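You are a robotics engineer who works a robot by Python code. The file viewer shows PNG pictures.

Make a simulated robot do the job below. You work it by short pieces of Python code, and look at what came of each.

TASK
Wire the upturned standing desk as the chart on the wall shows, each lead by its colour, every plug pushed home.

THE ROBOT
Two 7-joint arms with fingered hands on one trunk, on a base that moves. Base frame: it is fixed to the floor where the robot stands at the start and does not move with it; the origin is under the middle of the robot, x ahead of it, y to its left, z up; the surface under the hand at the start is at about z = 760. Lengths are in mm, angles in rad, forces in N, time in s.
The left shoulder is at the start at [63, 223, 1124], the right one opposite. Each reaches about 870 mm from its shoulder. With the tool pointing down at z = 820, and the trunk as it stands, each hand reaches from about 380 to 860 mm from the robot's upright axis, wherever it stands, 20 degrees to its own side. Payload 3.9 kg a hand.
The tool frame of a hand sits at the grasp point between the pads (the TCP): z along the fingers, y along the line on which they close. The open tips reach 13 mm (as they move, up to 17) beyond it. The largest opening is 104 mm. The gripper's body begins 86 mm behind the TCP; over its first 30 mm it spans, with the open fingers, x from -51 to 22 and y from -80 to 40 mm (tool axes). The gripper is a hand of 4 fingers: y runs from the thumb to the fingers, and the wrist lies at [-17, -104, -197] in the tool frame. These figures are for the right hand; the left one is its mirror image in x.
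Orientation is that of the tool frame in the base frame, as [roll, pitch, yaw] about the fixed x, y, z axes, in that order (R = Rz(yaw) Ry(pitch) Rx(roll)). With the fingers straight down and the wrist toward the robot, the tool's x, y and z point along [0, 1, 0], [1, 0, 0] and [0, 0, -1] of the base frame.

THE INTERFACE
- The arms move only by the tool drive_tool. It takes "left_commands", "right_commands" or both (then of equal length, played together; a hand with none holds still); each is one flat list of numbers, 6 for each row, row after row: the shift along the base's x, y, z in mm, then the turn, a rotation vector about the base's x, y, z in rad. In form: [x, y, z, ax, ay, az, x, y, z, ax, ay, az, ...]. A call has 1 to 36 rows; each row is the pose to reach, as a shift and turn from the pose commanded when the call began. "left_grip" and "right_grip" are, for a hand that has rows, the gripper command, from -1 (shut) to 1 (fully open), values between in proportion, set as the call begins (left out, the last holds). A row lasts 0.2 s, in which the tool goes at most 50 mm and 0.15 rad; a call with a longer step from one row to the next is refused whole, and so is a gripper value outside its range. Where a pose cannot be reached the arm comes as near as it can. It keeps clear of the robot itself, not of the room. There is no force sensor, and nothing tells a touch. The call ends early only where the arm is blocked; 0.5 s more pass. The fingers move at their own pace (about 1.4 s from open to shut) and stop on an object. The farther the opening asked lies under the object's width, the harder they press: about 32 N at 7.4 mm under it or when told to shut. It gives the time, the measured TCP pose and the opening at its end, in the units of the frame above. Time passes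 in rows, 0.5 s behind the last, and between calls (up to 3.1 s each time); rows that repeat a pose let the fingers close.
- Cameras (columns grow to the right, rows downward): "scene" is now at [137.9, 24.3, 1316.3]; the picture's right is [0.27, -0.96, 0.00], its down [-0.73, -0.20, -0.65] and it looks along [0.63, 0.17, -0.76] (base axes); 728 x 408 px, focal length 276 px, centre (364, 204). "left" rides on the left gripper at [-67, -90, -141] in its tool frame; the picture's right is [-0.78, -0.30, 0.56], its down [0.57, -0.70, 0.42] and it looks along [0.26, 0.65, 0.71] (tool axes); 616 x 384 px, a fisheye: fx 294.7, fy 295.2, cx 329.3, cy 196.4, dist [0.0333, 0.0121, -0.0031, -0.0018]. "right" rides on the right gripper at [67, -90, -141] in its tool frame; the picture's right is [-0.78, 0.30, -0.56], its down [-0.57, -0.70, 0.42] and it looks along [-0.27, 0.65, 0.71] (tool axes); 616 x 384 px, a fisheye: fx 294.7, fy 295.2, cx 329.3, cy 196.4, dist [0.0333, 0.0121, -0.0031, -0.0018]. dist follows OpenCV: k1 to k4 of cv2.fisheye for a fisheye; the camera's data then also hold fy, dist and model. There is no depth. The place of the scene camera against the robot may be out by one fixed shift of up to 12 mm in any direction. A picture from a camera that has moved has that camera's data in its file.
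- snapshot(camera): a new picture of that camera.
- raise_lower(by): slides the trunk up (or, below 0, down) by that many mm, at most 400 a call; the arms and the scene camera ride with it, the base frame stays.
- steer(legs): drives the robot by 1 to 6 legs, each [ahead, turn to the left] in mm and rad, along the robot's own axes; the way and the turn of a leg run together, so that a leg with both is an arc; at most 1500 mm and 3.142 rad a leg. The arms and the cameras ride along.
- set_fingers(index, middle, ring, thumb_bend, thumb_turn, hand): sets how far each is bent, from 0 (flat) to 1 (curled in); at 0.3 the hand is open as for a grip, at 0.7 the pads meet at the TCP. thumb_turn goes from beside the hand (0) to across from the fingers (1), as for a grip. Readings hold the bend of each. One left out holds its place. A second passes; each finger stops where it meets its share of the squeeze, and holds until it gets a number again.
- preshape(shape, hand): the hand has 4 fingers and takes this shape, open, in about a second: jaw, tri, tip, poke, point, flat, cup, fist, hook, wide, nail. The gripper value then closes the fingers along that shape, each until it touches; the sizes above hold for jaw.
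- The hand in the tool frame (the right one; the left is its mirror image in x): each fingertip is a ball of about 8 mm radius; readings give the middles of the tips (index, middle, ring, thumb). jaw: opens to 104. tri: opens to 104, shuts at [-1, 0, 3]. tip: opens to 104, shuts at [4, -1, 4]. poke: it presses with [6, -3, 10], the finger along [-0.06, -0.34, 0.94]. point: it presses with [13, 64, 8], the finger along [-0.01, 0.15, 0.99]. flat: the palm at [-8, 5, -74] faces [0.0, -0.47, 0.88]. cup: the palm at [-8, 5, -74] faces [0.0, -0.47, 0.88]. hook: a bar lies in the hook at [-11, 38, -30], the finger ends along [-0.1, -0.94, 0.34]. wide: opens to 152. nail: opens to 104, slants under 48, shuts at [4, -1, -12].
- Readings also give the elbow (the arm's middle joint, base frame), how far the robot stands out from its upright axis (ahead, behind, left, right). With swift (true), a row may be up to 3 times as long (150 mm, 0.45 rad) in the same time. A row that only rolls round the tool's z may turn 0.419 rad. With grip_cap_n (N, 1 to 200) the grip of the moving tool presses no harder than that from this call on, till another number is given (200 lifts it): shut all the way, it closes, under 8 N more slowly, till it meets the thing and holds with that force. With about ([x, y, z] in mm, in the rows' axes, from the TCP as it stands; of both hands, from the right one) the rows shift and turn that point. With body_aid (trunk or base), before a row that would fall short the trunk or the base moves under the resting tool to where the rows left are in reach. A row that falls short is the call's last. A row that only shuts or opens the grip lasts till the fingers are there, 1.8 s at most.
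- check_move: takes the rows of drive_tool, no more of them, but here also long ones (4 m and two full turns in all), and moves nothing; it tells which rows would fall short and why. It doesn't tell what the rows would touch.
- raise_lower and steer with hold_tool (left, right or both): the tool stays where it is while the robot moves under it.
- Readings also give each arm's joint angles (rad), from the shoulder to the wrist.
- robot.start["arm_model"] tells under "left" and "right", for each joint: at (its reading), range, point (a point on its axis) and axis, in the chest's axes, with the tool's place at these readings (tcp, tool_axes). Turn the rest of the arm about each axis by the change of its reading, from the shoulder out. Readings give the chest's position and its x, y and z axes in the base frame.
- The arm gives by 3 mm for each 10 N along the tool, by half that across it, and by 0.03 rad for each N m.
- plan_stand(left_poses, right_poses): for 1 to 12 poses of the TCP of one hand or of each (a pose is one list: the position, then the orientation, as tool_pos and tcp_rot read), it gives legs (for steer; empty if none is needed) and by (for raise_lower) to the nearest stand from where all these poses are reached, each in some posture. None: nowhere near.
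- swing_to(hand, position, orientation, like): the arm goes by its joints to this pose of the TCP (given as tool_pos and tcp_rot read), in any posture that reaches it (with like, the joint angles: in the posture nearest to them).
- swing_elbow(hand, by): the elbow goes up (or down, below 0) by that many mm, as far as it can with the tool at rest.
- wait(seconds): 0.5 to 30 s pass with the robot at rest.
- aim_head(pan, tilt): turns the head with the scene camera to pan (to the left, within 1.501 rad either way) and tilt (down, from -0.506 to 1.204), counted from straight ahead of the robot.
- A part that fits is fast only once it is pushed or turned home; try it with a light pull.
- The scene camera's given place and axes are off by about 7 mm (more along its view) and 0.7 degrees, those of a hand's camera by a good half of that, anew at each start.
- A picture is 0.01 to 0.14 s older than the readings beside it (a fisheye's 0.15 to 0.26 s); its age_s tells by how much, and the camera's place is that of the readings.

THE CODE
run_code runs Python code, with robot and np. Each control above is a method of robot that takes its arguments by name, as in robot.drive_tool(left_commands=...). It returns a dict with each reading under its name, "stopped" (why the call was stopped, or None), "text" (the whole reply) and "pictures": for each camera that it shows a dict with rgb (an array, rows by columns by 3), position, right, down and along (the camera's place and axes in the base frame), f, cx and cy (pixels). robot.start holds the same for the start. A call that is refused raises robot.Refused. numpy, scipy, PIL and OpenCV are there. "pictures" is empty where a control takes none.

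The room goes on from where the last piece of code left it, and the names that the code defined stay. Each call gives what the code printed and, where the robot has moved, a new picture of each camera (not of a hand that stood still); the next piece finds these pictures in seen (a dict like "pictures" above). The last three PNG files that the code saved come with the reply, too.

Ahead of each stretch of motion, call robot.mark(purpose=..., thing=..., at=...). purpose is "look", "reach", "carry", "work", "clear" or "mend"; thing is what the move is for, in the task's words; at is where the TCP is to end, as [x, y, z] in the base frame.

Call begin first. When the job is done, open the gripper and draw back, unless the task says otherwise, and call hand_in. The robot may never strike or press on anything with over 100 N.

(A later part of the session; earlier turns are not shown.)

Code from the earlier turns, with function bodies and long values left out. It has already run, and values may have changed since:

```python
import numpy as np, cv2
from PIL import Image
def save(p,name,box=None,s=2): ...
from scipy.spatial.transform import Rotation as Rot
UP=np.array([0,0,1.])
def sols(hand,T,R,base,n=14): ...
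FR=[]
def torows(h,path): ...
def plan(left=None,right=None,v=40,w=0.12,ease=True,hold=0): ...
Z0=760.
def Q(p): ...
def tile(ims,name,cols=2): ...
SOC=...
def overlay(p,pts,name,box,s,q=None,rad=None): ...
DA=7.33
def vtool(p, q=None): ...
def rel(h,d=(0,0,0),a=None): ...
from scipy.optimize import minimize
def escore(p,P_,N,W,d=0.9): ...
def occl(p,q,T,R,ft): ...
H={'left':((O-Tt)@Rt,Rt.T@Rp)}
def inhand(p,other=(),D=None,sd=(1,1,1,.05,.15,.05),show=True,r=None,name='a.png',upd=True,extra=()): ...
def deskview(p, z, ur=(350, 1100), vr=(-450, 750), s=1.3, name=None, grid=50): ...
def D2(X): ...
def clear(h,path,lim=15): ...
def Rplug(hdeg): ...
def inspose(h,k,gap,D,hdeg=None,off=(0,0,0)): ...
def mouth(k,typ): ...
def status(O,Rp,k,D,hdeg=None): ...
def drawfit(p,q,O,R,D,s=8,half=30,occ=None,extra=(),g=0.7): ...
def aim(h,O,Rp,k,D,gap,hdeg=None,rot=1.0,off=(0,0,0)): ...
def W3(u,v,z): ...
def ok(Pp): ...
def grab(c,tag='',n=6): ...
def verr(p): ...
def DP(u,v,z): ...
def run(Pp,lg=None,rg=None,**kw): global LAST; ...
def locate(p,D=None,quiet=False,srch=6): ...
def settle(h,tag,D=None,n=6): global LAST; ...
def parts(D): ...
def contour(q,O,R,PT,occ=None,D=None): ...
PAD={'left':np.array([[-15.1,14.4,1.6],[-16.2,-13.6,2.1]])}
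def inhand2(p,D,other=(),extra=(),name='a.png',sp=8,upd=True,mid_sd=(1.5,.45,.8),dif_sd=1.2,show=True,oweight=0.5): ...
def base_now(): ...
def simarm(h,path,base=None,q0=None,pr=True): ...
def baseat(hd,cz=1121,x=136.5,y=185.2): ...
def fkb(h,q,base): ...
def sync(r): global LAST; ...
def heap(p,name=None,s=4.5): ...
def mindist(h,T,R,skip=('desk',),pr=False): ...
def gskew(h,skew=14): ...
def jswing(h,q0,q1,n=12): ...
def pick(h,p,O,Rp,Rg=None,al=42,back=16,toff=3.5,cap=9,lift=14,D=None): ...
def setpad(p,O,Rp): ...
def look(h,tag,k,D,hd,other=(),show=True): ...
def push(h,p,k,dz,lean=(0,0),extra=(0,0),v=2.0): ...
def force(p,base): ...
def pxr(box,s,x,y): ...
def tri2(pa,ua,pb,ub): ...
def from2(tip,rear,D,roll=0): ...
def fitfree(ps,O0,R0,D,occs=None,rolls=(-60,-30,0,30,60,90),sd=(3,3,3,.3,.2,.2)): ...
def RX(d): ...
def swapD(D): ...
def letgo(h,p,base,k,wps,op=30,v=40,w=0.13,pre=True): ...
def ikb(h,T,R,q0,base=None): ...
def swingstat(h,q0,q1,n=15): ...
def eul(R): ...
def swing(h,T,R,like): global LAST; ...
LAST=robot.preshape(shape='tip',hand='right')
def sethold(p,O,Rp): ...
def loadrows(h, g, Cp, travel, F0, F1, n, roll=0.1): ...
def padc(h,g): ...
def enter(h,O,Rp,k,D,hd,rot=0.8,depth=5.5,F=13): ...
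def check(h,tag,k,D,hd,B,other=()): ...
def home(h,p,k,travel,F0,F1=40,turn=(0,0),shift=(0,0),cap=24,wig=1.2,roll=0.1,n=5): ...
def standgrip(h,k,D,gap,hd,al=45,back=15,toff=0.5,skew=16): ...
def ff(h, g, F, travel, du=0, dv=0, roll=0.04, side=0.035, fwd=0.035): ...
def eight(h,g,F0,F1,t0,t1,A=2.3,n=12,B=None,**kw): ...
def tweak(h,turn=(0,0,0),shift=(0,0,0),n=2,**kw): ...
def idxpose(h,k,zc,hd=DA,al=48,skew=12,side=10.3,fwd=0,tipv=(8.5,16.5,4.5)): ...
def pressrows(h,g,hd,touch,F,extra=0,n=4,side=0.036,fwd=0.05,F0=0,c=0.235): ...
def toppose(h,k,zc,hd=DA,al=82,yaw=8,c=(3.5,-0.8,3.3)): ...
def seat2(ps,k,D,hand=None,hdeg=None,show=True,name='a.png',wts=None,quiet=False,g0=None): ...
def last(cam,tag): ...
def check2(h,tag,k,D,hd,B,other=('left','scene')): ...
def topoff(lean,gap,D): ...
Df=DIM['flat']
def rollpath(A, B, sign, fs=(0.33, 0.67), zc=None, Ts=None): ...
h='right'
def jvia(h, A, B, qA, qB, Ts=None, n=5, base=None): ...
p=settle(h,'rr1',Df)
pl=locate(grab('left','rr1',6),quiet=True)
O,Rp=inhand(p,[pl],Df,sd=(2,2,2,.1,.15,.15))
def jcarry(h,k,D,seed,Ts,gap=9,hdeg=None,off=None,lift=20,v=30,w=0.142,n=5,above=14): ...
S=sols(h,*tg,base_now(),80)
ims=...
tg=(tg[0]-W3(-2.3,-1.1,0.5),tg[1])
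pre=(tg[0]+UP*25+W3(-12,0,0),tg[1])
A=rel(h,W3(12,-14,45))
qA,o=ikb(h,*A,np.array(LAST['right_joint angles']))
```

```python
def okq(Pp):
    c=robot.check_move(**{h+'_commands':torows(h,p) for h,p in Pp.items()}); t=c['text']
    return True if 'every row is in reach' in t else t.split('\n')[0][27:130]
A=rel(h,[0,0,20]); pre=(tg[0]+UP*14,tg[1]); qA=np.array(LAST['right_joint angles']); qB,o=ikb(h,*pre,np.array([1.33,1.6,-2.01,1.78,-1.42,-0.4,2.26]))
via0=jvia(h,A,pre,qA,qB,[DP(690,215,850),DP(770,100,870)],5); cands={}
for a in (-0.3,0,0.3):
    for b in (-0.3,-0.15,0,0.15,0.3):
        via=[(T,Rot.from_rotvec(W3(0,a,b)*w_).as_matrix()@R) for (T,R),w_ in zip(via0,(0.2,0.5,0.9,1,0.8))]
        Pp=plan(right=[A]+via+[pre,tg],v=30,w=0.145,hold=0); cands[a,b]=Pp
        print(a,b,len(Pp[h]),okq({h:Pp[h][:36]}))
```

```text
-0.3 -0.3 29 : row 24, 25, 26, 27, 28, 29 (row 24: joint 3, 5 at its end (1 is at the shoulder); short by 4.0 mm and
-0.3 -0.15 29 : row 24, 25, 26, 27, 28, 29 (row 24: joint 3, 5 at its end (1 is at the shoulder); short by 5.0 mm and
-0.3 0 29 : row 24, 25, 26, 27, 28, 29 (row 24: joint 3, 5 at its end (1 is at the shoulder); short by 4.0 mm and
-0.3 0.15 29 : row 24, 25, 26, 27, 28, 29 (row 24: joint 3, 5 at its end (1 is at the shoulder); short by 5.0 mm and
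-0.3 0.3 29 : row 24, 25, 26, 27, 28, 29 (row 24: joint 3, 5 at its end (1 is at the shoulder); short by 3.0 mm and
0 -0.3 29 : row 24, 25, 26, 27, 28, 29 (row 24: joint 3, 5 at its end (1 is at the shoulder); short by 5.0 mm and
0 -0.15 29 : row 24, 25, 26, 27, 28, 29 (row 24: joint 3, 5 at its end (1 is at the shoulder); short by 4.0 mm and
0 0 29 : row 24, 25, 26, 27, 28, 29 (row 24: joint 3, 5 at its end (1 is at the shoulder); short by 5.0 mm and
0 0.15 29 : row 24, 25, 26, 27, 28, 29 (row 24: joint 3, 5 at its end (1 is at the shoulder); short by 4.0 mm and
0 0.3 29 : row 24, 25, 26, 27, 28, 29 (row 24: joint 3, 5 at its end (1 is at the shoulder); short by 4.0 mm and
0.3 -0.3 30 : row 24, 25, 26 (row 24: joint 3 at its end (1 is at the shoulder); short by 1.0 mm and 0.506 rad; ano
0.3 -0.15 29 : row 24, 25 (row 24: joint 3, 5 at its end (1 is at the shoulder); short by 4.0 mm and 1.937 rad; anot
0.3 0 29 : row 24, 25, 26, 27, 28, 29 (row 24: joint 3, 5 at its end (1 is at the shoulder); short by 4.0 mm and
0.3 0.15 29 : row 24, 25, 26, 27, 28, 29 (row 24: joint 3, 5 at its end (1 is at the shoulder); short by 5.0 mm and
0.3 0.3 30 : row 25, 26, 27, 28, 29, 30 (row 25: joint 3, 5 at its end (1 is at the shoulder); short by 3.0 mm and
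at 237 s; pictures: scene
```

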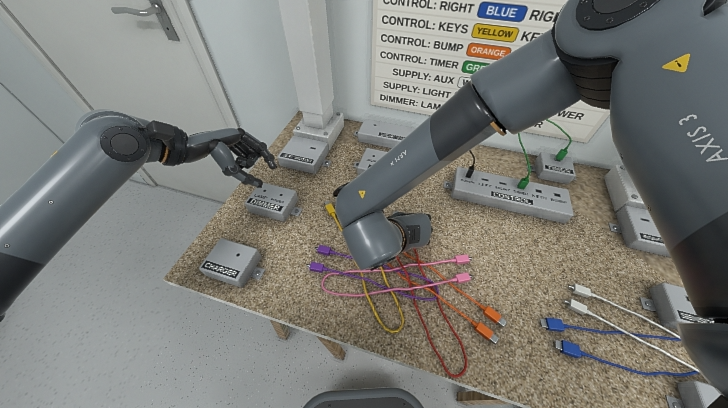

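```python
M=(DP(752,128,885),via0[2][1])
Pp=plan(right=[A,via0[0],(via0[1][0]+UP*8,via0[1][1]),M],v=26,w=0.145); print(len(Pp[h])); clear(h,Pp[h],12); simarm(h,Pp[h]); assert ok(Pp)
run(Pp)
qA=np.array(LAST['right_joint angles']); pre=(tg[0]+UP*22+W3(-8,0,0),tg[1])
for seed in ([1.6,1.55,-2.3,1.78,-1.4,-0.5,2.3],[1.33,1.6,-2.01,1.78,-1.42,-0.4,2.26],[0.6,1.6,-1.15,1.78,-1.5,-0.22,2.18]):
    qB,o=ikb(h,*pre,np.array(seed)); print(qB.round(2),o); jswing(h,qA,qB,6)
```

```text
16
clear right []
right fail [] margin 0.43 worst (122, 'fore', 'desk', 0) end q [ 1.69  1.54 -1.94  1.91 -1.32  0.77  0.8 ] elbow [ 536. -131. 1222.]
right pos [729.4 224.  885.2] err [-0.12  1.1   0.2 ] rot err mrad [ 4. -3. -1.] open 11.4 idx [ 7.4 11.8  5. ] thumb [ -3.3 -17.7   3.5] elbow [532.4, -129.3, 1219.1] q [1.667, 1.546, -1.913, 1.913, -1.323, 0.775, 0.806] chest z 1118.7
[ 1.63  1.61 -2.31  1.83 -1.38 -0.43  2.27] True
0.0 [753. 128. 886.] cam [ 717.   11. 1019.] (79.6, 'idxDIP', 'CONTROL')
0.2 [775. 119. 873.] cam [701.  -5. 981.] (56.1, 'idxDIP', 'CONTROL')
0.4 [794. 107. 863.] cam [686. -11. 945.] (41.0, 'idxDIP', 'CONTROL')
0.6 [809.  95. 856.] cam [673.  -9. 913.] (30.9, 'idxDIP', 'plug POWER')
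0.8 [820.  81. 853.] cam [665.  -4. 890.] (17.4, 'idxDIP', 'plug POWER')
1.0 [826.  66. 857.] cam [659.   1. 877.] (18.8, 'idxDIP', 'plug POWER')
[ 1.37  1.66 -2.    1.84 -1.4  -0.36  2.23] True
0.0 [753. 128. 886.] cam [ 717.   11. 1019.] (79.6, 'idxDIP', 'CONTROL')
0.2 [775. 120. 874.] cam [701.  -5. 981.] (57.1, 'idxDIP', 'CONTROL')
0.4 [793. 109. 864.] cam [686. -11. 945.] (42.4, 'idxDIP', 'CONTROL')
0.6 [808.  96. 857.] cam [673.  -9. 914.] (32.5, 'idxDIP', 'plug POWER')
0.8 [819.  82. 854.] cam [664.  -4. 890.] (18.7, 'idxDIP', 'plug POWER')
1.0 [826.  66. 857.] cam [659.   1. 877.] (18.8, 'idxDIP', 'plug POWER')
[ 0.61  1.66 -1.13  1.83 -1.42 -0.2   2.13] True
0.0 [753. 128. 886.] cam [ 717.   11. 1019.] (79.6, 'idxDIP', 'CONTROL')
0.2 [770. 130. 872.] cam [701.   2. 978.] (58.4, 'idxDIP', 'CONTROL')
0.4 [787. 124. 861.] cam [685.  -2. 940.] (43.0, 'idxDIP', 'CONTROL')
0.6 [802. 111. 855.] cam [672.  -1. 910.] (38.3, 'idxDIP', 'CONTROL')
0.8 [816.  91. 853.] cam [663.   1. 888.] (21.8, 'idxDIP', 'plug POWER')
1.0 [826.  66. 857.] cam [659.   1. 877.] (18.8, 'idxDIP', 'plug POWER')
at 241 s; pictures: scene, right
```

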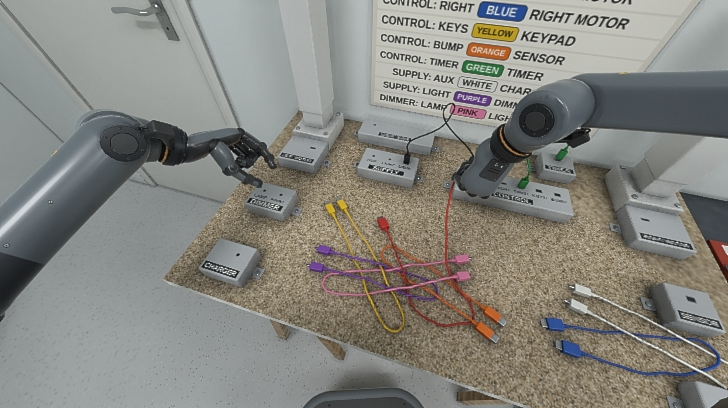

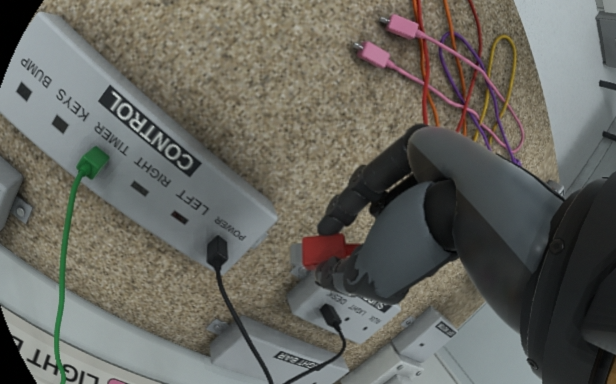

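```python
pl=locate(grab('left','rr2',8),quiet=True); ps=locate(grab('scene','rr2',8),quiet=True); p=locate(grab('right','rr2',8),quiet=True)
deskview(ps,Z0+3,(370,740),(0,460),3.2,'a.png',50); deskview(p,Z0+3,(370,740),(0,460),3.2,'b.png',50); save(pl,'c.png',(380,180,616,384),5)
```

```text
at 242 s; pictures: a.png, b.png, c.png
```

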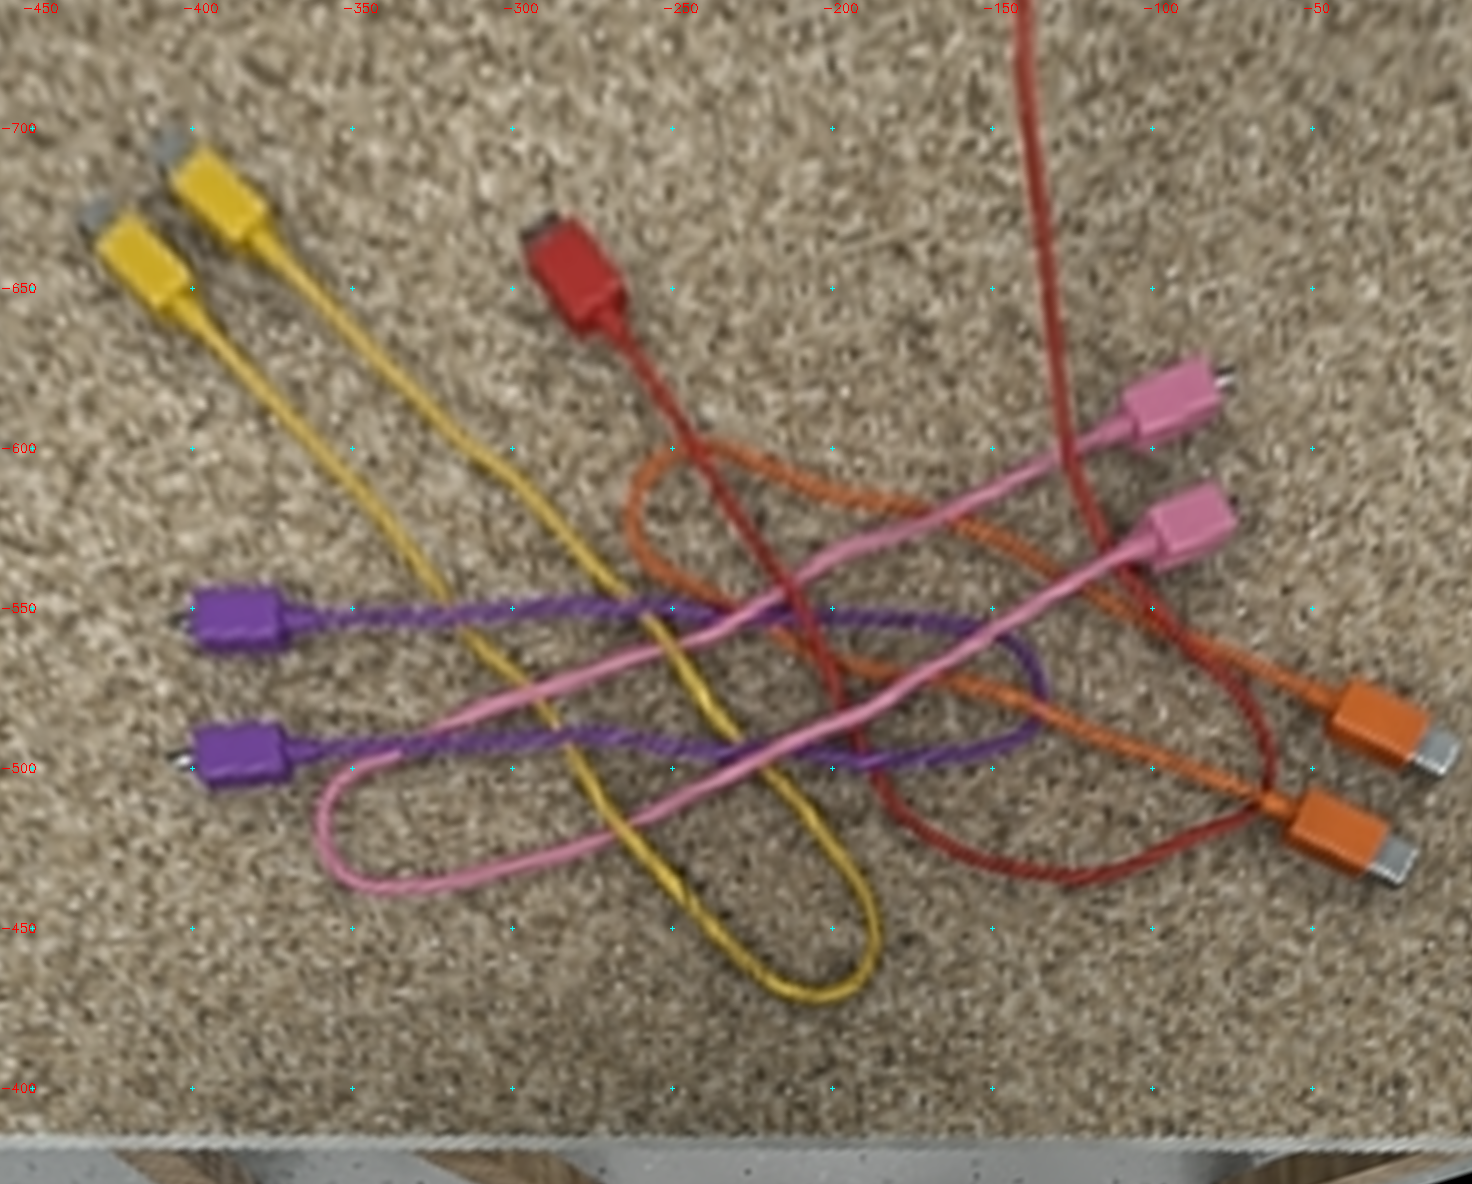

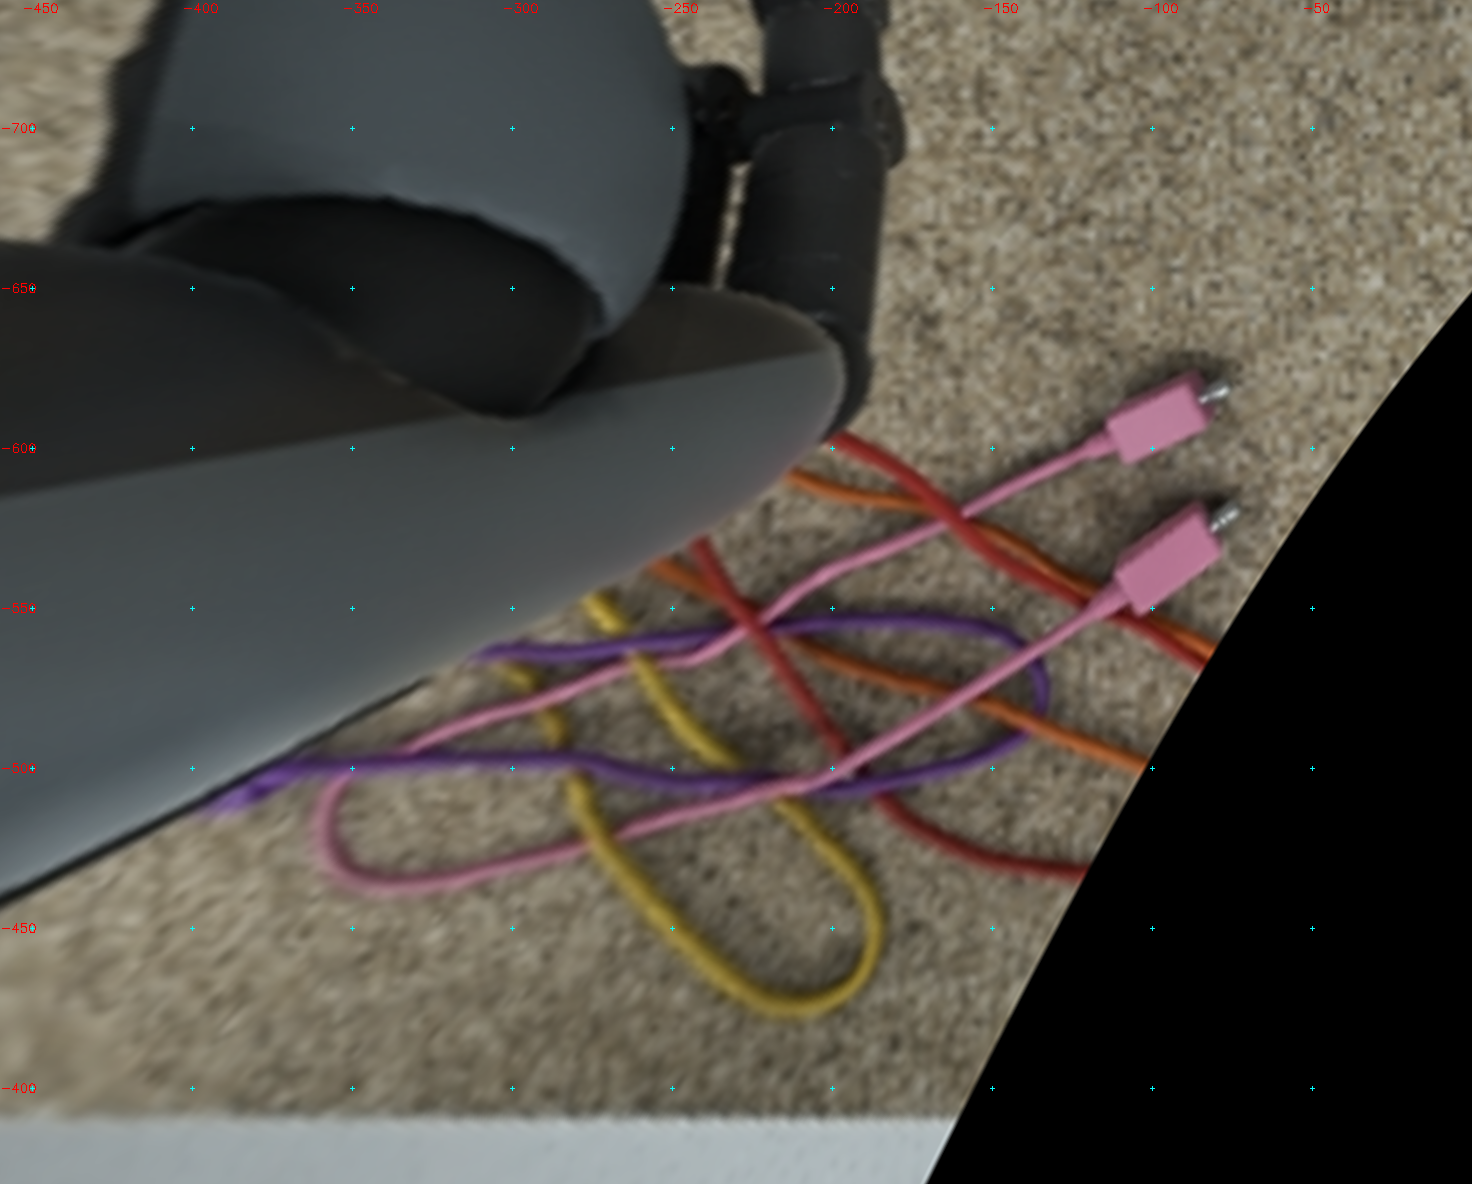

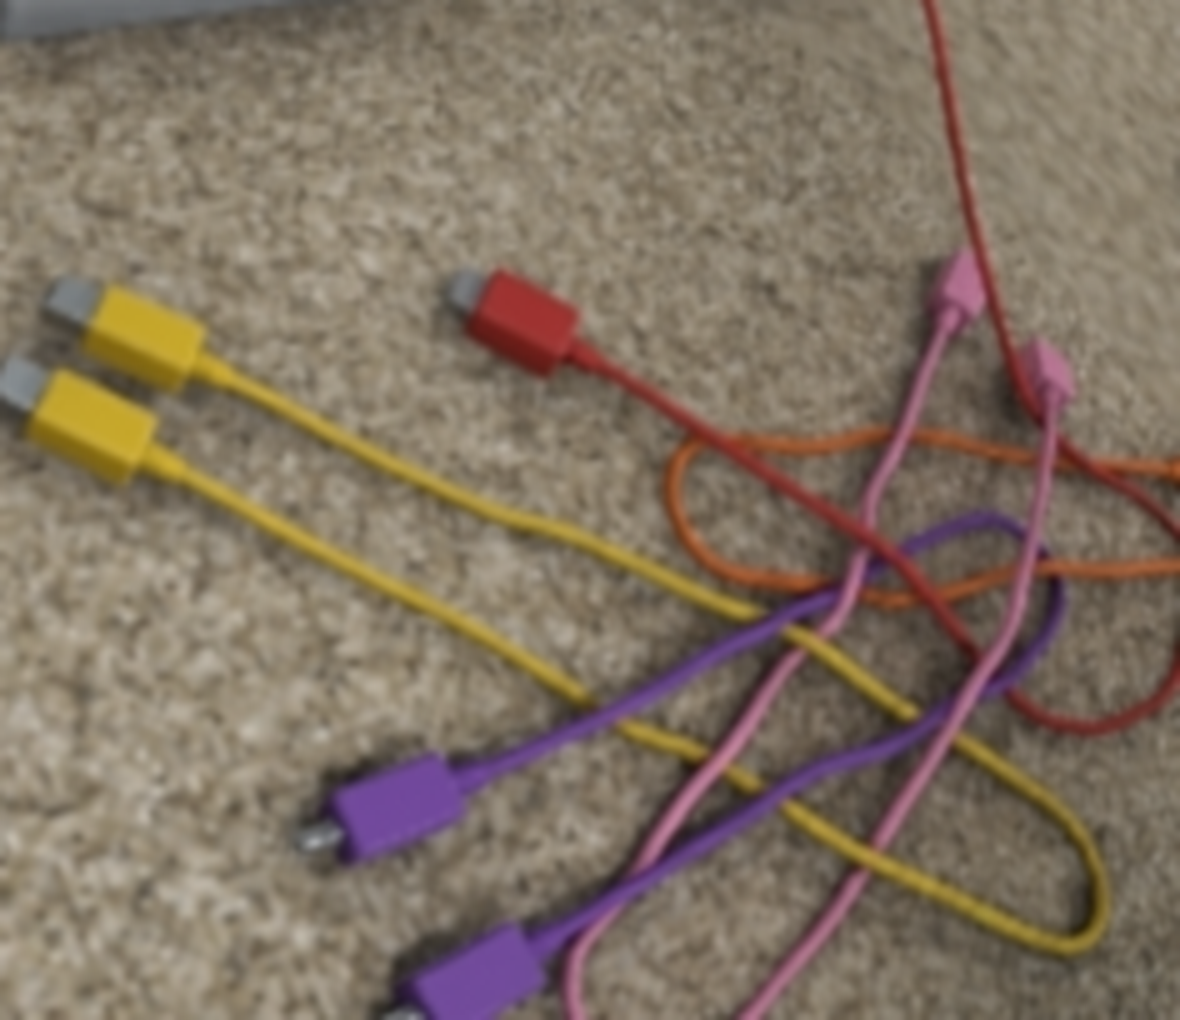

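```python
qB,o=ikb(h,*pre,np.array([1.33,1.6,-2.01,1.78,-1.42,-0.4,2.26]))
swing(h,*pre,qB)
Pp=plan(right=[(tg[0]+UP*8,tg[1]),tg],v=9,hold=1); assert ok(Pp); run(Pp)
p=settle(h,'rr3',Df); ot=[locate(grab(c,'rr3',6),quiet=True) for c in ('left','scene')]
O,Rp=inhand2(p,Df,ot,mouth('LEFT','flat'),oweight=1,mid_sd=(2,2,2)); status(O,Rp,'LEFT',Df)
```

```text
Traceback (most recent call last):
  File "code187", line 2, in <module>
    swing(h,*pre,qB)
    ~~~~~^^^^^^^^^^^
  File "code127", line 4, in swing
    r=robot.swing_to(hand=h,position=[float(x) for x in T],orientation=eul(R),like=[float(x) for x in like]); LAST=r; CM[h]=(np.array(T,float),R); print(r['stopped']); brief(r,h); return r
Refused: it found no way there; nothing moved
at 242 s; pictures: scene
```

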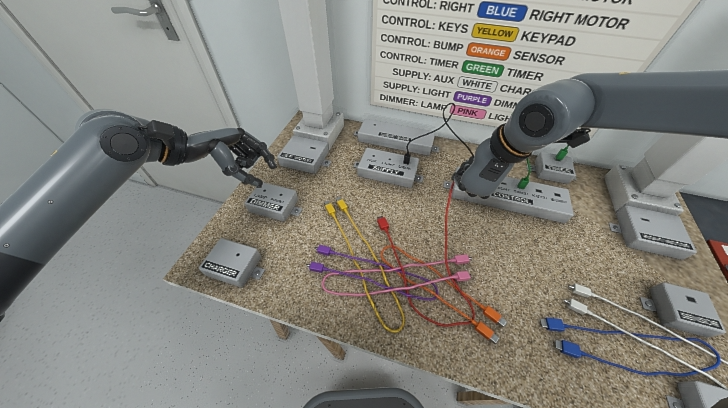

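```python
pre=(tg[0]+UP*45+W3(-35,8,0),tg[1])
print(okq(plan(right=[pre,tg],v=26,w=0.14)))
qB,o=ikb(h,*pre,np.array([1.0,1.6,-1.6,1.78,-1.45,-0.3,2.2])); print(qB,o); jswing(h,np.array(LAST['right_joint angles']),qB,6)
swing(h,*pre,qB)
```

```text
True
[ 1.01  1.77 -1.6   1.99 -1.22 -0.3   1.99] True
0.0 [753. 128. 886.] cam [ 717.   11. 1019.] (79.6, 'idxDIP', 'CONTROL')
0.2 [762. 129. 876.] cam [695.  -1. 982.] (66.9, 'idxDIP', 'CONTROL')
0.4 [771. 124. 870.] cam [672.  -5. 949.] (58.5, 'idxDIP', 'CONTROL')
0.6 [781. 113. 869.] cam [653.  -2. 923.] (56.2, 'idxDIP', 'CONTROL')
0.8 [791.  96. 872.] cam [640.   4. 907.] (53.6, 'idxDIP', 'plug POWER')
1.0 [799.  74. 880.] cam [632.   9. 900.] (52.7, 'idxDIP', 'plug POWER')
Traceback (most recent call last):
  File "code188", line 4, in <module>
    swing(h,*pre,qB)
    ~~~~~^^^^^^^^^^^
  File "code127", line 4, in swing
    r=robot.swing_to(hand=h,position=[float(x) for x in T],orientation=eul(R),like=[float(x) for x in like]); LAST=r; CM[h]=(np.array(T,float),R); print(r['stopped']); brief(r,h); return r
Refused: it found no way there; nothing moved
at 242 s; pictures: scene
```

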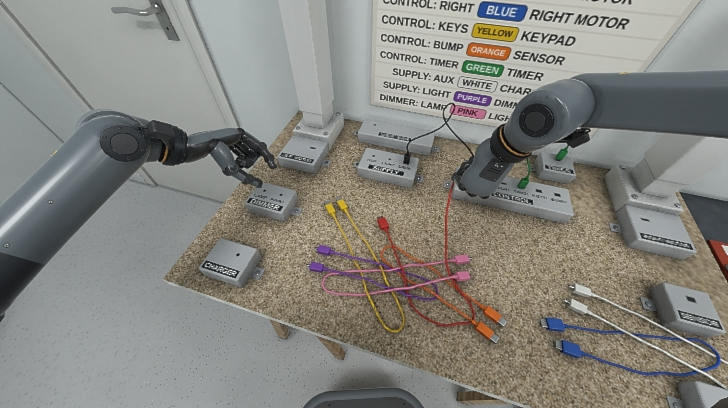

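```python
pre=(tg[0]+UP*30+W3(-20,4,0),tg[1])
Pp=plan(right=[pre,(tg[0]+UP*10,tg[1]),tg],v=22,w=0.14,hold=1); clear(h,Pp[h],12); print(okq({h:Pp[h]+[(tg[0]-UP*25,tg[1])]})); simarm(h,Pp[h])
assert okq({h:Pp[h]+[(tg[0]-UP*25,tg[1])]}) is True
run(Pp)
p=settle(h,'rr3',Df); ot=[locate(grab(c,'rr3',6),quiet=True) for c in ('left','scene')]
O,Rp=inhand2(p,Df,ot,mouth('LEFT','flat'),oweight=1,mid_sd=(2,2,2)); status(O,Rp,'LEFT',Df)
```

```text
clear right [(-3.9, ('idxDIP', 'plug POWER'), 16)]
True
right fail [] margin 0.46 worst (119, 'fore', 'CONTROL', 17) end q [-0.01  1.24 -0.47  1.89 -0.2  -0.15  0.48] elbow [ 444. -206. 1012.]
right pos [819.7 172.6 835.6] err [0.83 0.59 0.64] rot err mrad [-2.  1. -0.] open 8.7 idx [ 7.4 11.8  5. ] thumb [ -3.8 -17.4   2.9] elbow [442.8, -204.9, 1012.7] q [-0.01, 1.244, -0.476, 1.894, -0.188, -0.154, 0.466] chest z 1119.0
locate right 76 med px 0.1 {'LIGHT': [0.3, 0.7], 'LEFT': [-0.1, -0.0], 'RIGHT': [0.0, 0.1]} dev [ 0.3 -2.1 -0.8  0.1 -0.8 -0. ] sd [0.08 0.05 0.1 ]
vis-cmd (u,v,z) [-1.96 -1.06  1.85] rot mrad [-1.8  1.5 -0.3]
starts [(np.float64(142.57), np.float64(2.2)), (np.float64(142.57), np.float64(2.3)), (np.float64(142.58), np.float64(2.7))]
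pads [[-14.61 -14.2    4.1 ]
 [-14.04  17.11   5.63]] turn in hand [-1.46  2.71  3.42]
tip - socket (u,v,z) [ 1.97 -1.27 11.18] tilt about (u,v,z) deg [-3.52 -2.62  1.45]
at 246 s; pictures: scene, right, a.png
```

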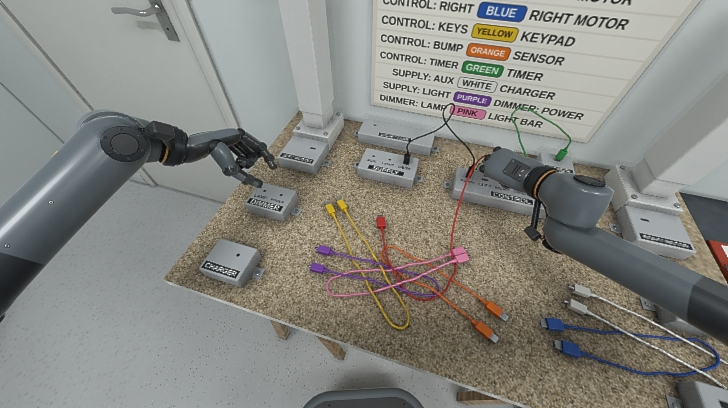

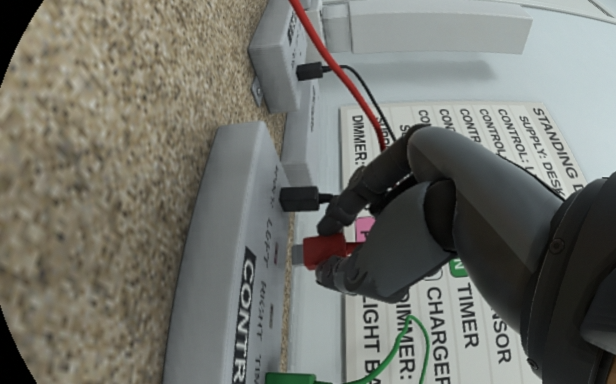

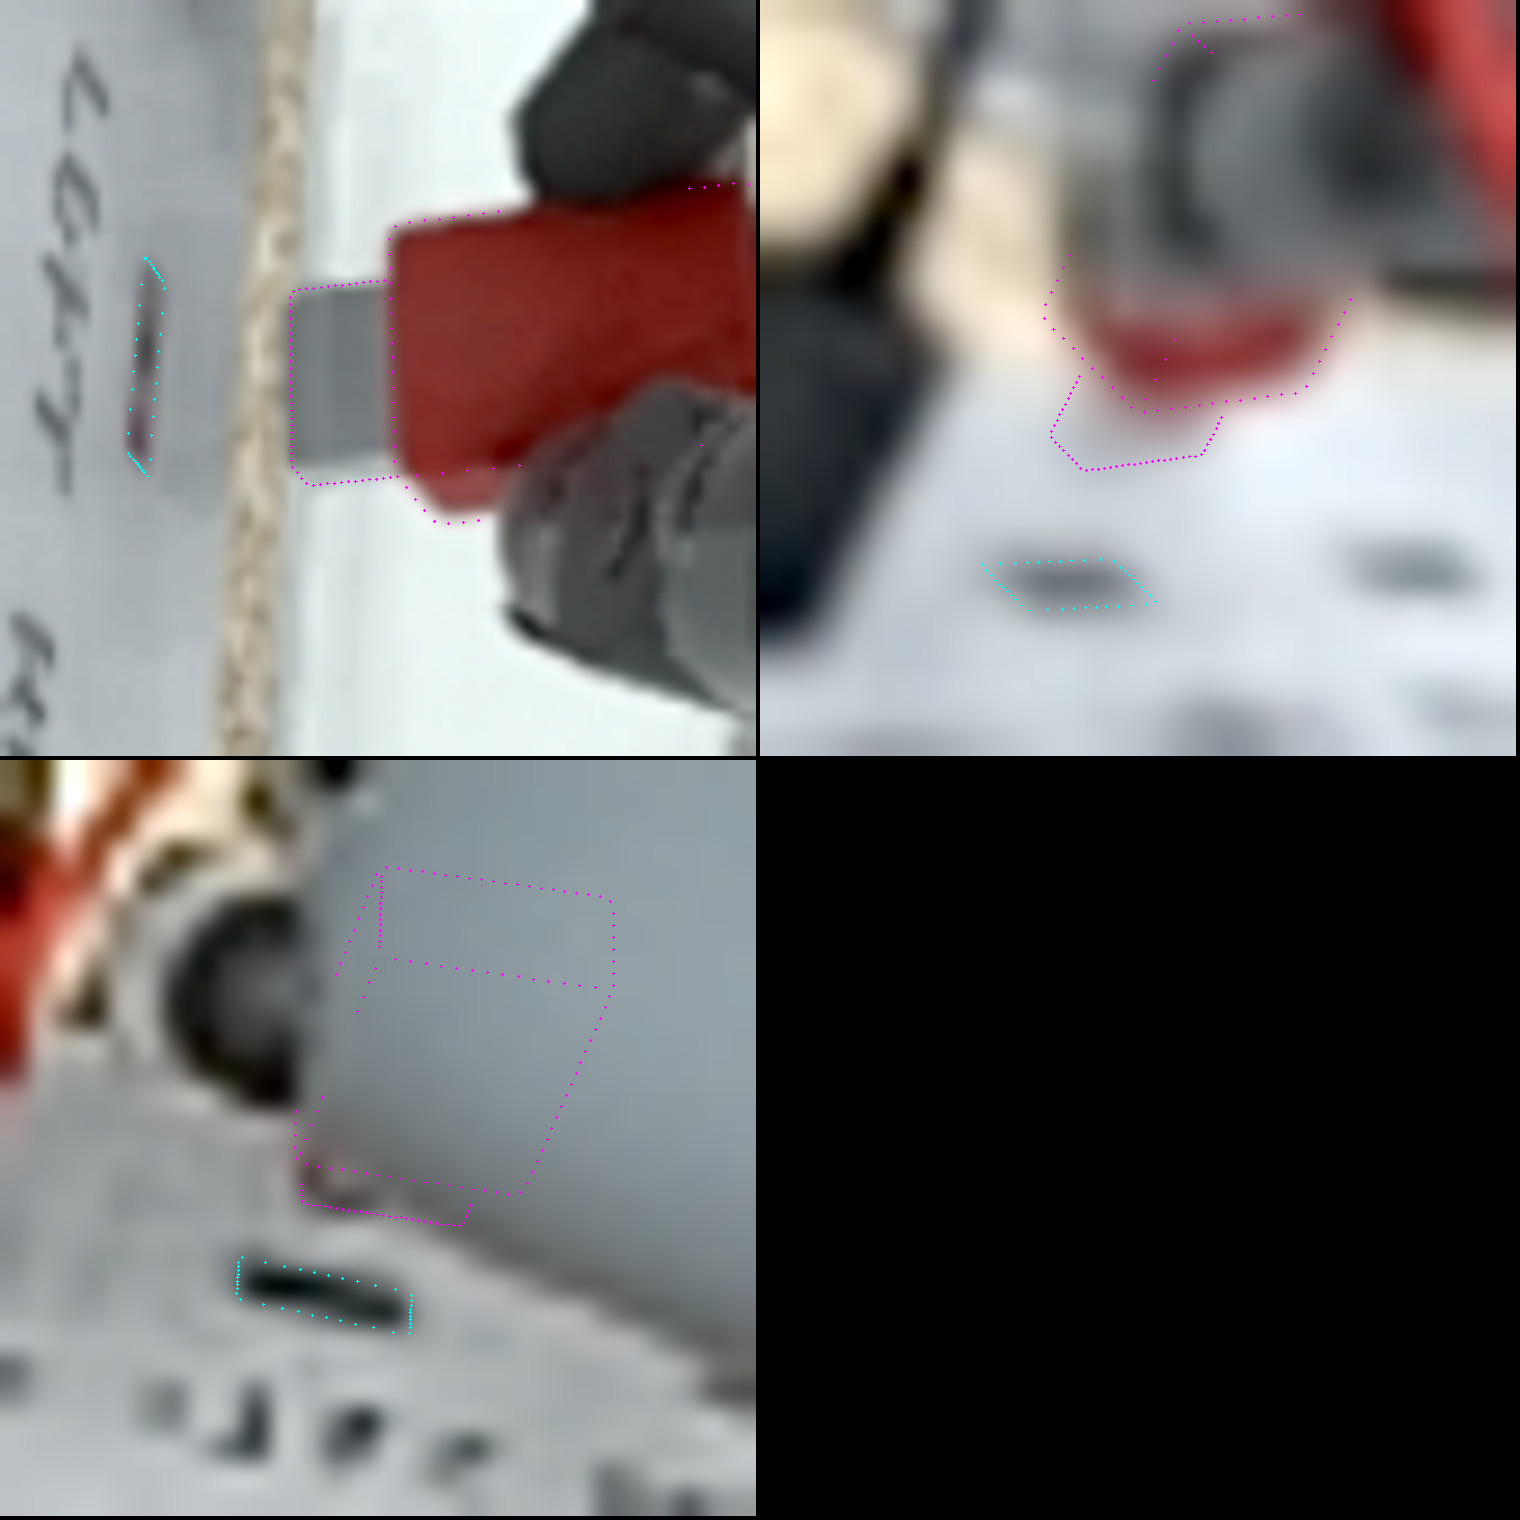

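```python
def crop(p,box,s=7): return np.array(Image.fromarray(p['rgb']).crop(box).resize(((box[2]-box[0])*s,(box[3]-box[1])*s),Image.BICUBIC))
def hview(h,tags,D,name='a.png',Hh=None,s=6):
    Hh=Hh or H[h]; ims=[]
    for t in tags:
        p=last(h,t); T,R=vtool(p); O=T+R@Hh[0]; Rp=R@Hh[1]; oc=occl(p,Q(p),T,R,p['r'][h+'_fingertips']); ims.append(drawfit(p,Q(p),O,Rp,D,s,45,oc))
    tile(ims,name,3)
hview(h,['rr1','rr2','rr3'],Df)
for t in ('rr1','rr2','rr3'): print(np.array(last(h,t)['r']['right_fingertips'])[::3].ravel())
```

```text
[  8.3  11.4   3.9  -3.3 -17.7   3.5]
[  7.4  11.8   5.   -3.3 -17.7   3.5]
[  7.4  11.8   5.   -3.8 -17.4   2.9]
at 246 s; pictures: a.png
```

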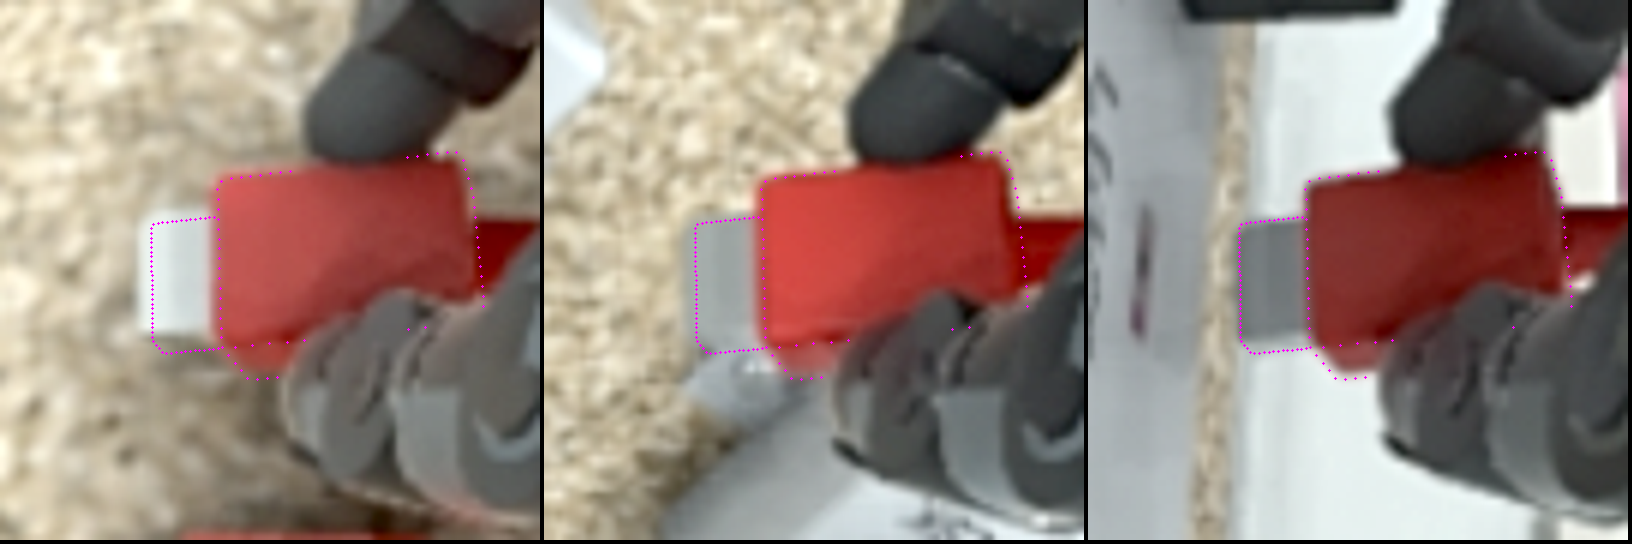

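```python
HREF={}
def inhand3(p,D,other=(),extra=(),name='a.png',sd=(.45,.45,.45,1.8,8,1.8),show=True,oweight=0.5,upd=True):
    h=p['cam']; T,R=vtool(p); ft=p['r'][h+'_fingertips']; ps=[p]+list(other); qs=[Q(x) for x in ps]; occs=[occl(x,q,T,R,ft) for x,q in zip(ps,qs)]
    pv=PAD[h].mean(0); R0=R@HREF[h][1]; C=T+R@HREF[h][0]+R0@pv; PT=parts(D); wts=[1]+[oweight]*len(other); sd=np.array(sd)
    def un(x): Rp=R0@Rot.from_rotvec(np.radians(x[3:]*3)).as_matrix(); return C+R0@x[:3]-Rp@pv,Rp
    def f(x,d):
        O,Rp=un(x); s=sum(w*escore(x_,*contour(q,O,Rp,PT,oc),d) for w,x_,q,oc in zip(wts,ps,qs,occs))
        return -s+0.4*((x*[1,1,1,3,3,3]/sd)**2).sum()
    best=[]
    for pt in (-sd[4],0,sd[4]):
        x=np.zeros(6); x[4]=pt/3
        for d in (1.8,0.8): x=minimize(f,x,args=(d,),method='Nelder-Mead',options=dict(initial_simplex=np.r_[[x],x+np.eye(6)*d*.5],xatol=.02,fatol=.003,maxfev=600)).x
        best.append((f(x,.8),x))
    x=min(best,key=lambda b:b[0])[1]; O,Rp=un(x); print('starts',[(float(round(-b[0],1)),float(round(b[1][4]*3,1))) for b in best],'pivot shift',x[:3],'turn',x[3:]*3)
    if upd: H[h]=((O-T)@R,R.T@Rp)
    if show:
        ims=[]
        for x_,oc in zip(ps,occs):
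            hf=int(np.clip(27/np.linalg.norm(O-x_['position'])*x_['f'],14,50)); ims.append(drawfit(x_,Q(x_),O,Rp,D,int(300/hf),hf,oc,extra))
        tile(ims,name,min(3,len(ims)))
    return O,Rp
p1=last(h,'rr1'); H3=H[h]
O1,R1=inhand(p1,[last('left','rr1')],Df,sd=(2,2,2,.1,.15,.15),show=False,r=p1['r']); setpad(p1,O1,R1); HREF[h]=H[h]
for t in ('rr1','rr2'): inhand3(last(h,t),Df,[last('left',t)],show=False)
O,Rp=inhand3(p,Df,[],show=False); status(O,Rp,'LEFT',Df)
O,Rp=inhand3(p,Df,[last('left','rr3')],mouth('LEFT','flat')); status(O,Rp,'LEFT',Df)
```

```text
score 53.7 moved in hand [ 0.66 -0.68  0.97] [-0.56 -2.05 -3.07] pads [array([-14.39, -14.3 ,   5.01]), array([-14.63,  17.02,   5.31])]
PAD [[-14.39 -14.3    5.01]
 [-14.63  17.02   5.31]]
starts [(80.8, -0.6), (80.8, -0.6), (80.8, -0.6)] pivot shift [-0.06  0.08 -0.01] turn [-0.34 -0.64 -0.1 ]
starts [(83.5, -0.1), (83.5, 0.2), (83.5, -0.1)] pivot shift [-0.09  0.29  0.22] turn [-0.3  -0.07  1.21]
starts [(59.7, 4.2), (59.7, 3.6), (59.7, 4.3)] pivot shift [-0.28 -0.02 -0.17] turn [-0.6   4.26  1.89]
tip - socket (u,v,z) [ 2.57 -0.81 11.13] tilt about (u,v,z) deg [-2.31 -4.8   2.62]
starts [(87.0, 4.3), (87.0, 4.1), (87.0, 4.1)] pivot shift [-0.33  0.01 -0.14] turn [-0.55  4.06  1.99]
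tip - socket (u,v,z) [ 2.46 -0.88 11.16] tilt about (u,v,z) deg [-2.42 -4.6   2.57]
at 246 s; pictures: a.png
```

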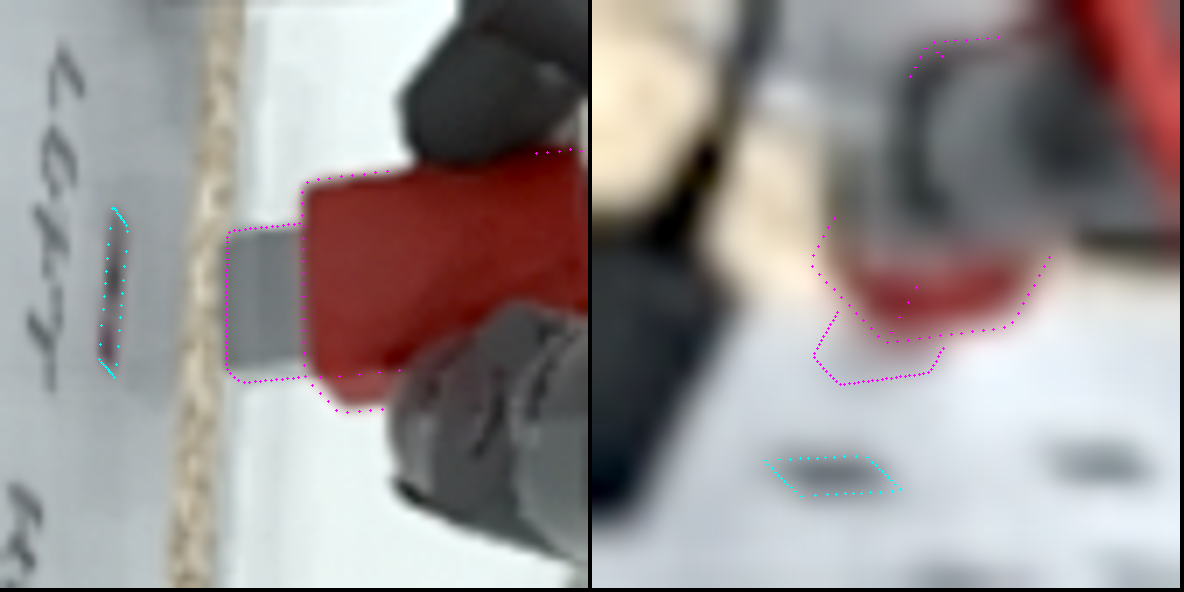

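```python
def mkpose(k,D,tip,tilt,hdeg=None):
    Rp=Rot.from_rotvec(np.radians(W3(*tilt))).as_matrix()@Rplug(DA if hdeg is None else hdeg); return SOC[k]+W3(*tip)-Rp[:,0]*D['l'],Rp
O,Rp=mkpose('LEFT',Df,(2.35,-0.95,11.15),(-2.7,-4.1,2.2))
g=aim(h,O,Rp,'LEFT',Df,2.5); Pp=plan(right=[(g[0]+UP*2,g[1]),g],v=3.5,w=0.04,hold=1); assert ok(Pp); run(Pp)
p=settle(h,'rr4',Df); pl=locate(grab('left','rr4',8),quiet=True)
O,Rp=inhand3(p,Df,[pl],mouth('LEFT','flat')); status(O,Rp,'LEFT',Df)
```

```text
right pos [819.2 173.2 827.4] err [0.75 1.33 0.67] rot err mrad [-3.  1. -0.] open 8.7 idx [ 7.4 11.8  5. ] thumb [ -3.8 -17.4   2.9] elbow [447.6, -205.1, 1017.8] q [0.014, 1.255, -0.508, 1.89, -0.127, -0.176, 0.508] chest z 1118.9
locate right 77 med px 0.09 {'LEFT': [-0.5, -0.1], 'RIGHT': [0.0, -0.0]} dev [-0.3 -1.4 -2.8  0.6 -1.2 -0. ] sd [0.08 0.05 0.1 ]
vis-cmd (u,v,z) [-2.01 -0.78  0.35] rot mrad [-3.2 -0.2 -2.2]
starts [(81.3, 3.7), (81.4, 3.7), (81.4, 4.0)] pivot shift [-0.34  0.04 -0.13] turn [-0.52  4.01  2.24]
tip - socket (u,v,z) [0.01 0.16 0.91] tilt about (u,v,z) deg [-0.05 -0.57  0.21]
at 254 s; pictures: scene, right, a.png
```

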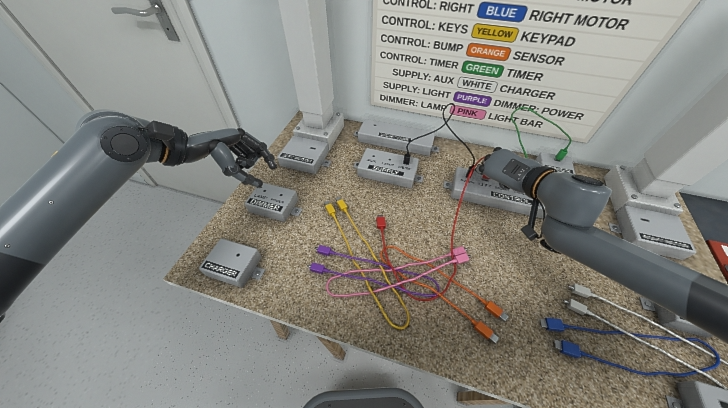

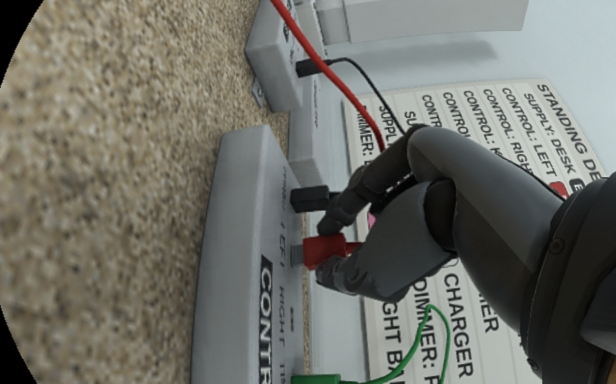

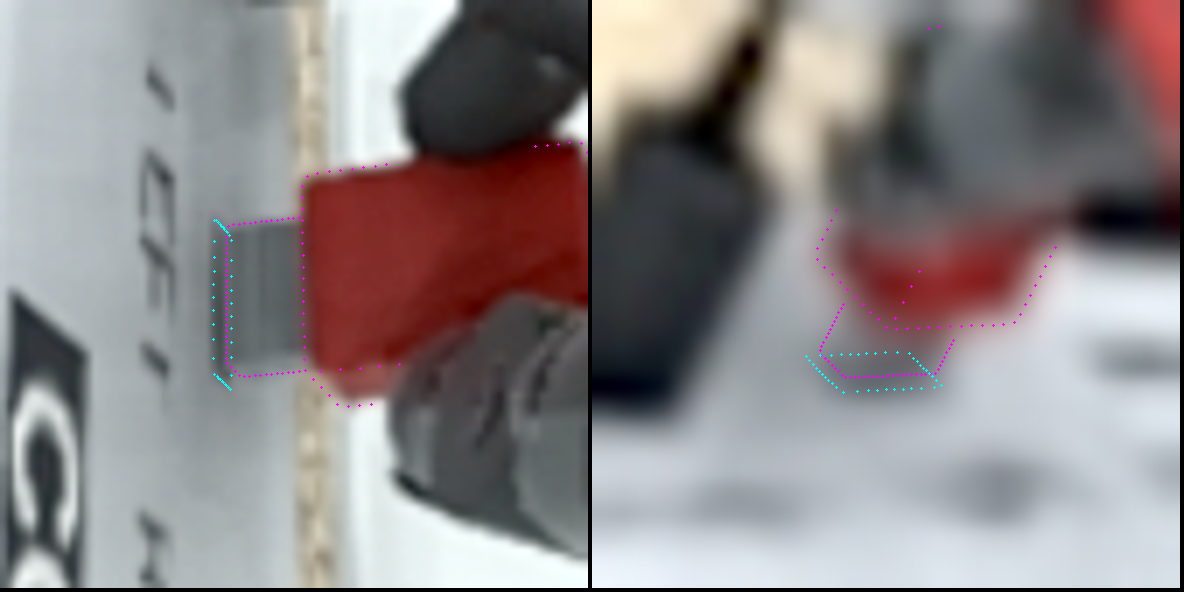

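```python
B=tuple(D2(verr(p)))
g=aim(h,O,Rp,'LEFT',Df,0.0,None,0.6)
rows=[g]+[ff(h,g,F,t) for F,t in ((4,2),(8,4),(12,6),(14,8))]; rows.append(rows[-1])
robot.mark(purpose='work',thing='push the red plug home in CONTROL LEFT',at=[float(x) for x in g[0]-UP*8.5])
run({h:rows}); gE=g
def chk(h,tag,k,D,B,hd=None,other=('left',),wts=None):
    p=settle(h,tag,D); F=force(p,B); ot=[locate(grab(c,tag,8),quiet=True) for c in other]
    O1,R1=inhand3(p,D,ot,show=False,upd=False); status(O1,R1,k,D,hd)
    O,Rp,gap,lean=seat2([p]+ot,k,D,h,hd,wts=wts); return p,O,Rp,gap,lean
p,O,Rp,gap,lean=chk(h,'rr5','LEFT',Df,B)
```

```text
vis-cmd (u,v,z) [-2.01 -0.78  0.35] rot mrad [-3.2 -0.2 -2.2]
right pos [817.2 173.8 822.3] err [-1.83  2.69  4.46] rot err mrad [-3. -5.  3.] open 7.1 idx [ 7.4 11.8  5. ] thumb [ -4.7 -15.1   2.5] elbow [443.8, -202.6, 1008.3] q [0.005, 1.225, -0.499, 1.873, -0.14, -0.159, 0.497] chest z 1119.6
locate right 76 med px 0.09 {'LIGHT': [0.1, 0.2], 'RIGHT': [0.0, -0.3]} dev [ 0.5 -0.7 -1.3 -0.   1.4  0.7] sd [0.09 0.05 0.1 ]
vis-cmd (u,v,z) [-3.6   0.83  4.4 ] rot mrad [-3.5 -5.9  2.6]
give [-1.6   1.61  4.05] force on hand (u,v,z) [-1. 11. 18.]
starts [(72.9, 5.4), (72.8, 5.4), (73.9, 11.7)] pivot shift [-0.85 -0.   -0.  ] turn [-0.52 11.7   2.52]
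tip - socket (u,v,z) [ 1.88  1.11 -2.47] tilt about (u,v,z) deg [ 0.21 -8.4   0.18]
LEFT rr5 GAP 6.00 offset [-0.    0.01] lean [-4.04 -0.27  0.86] score 64
at 256 s; pictures: scene, right, a.png
```

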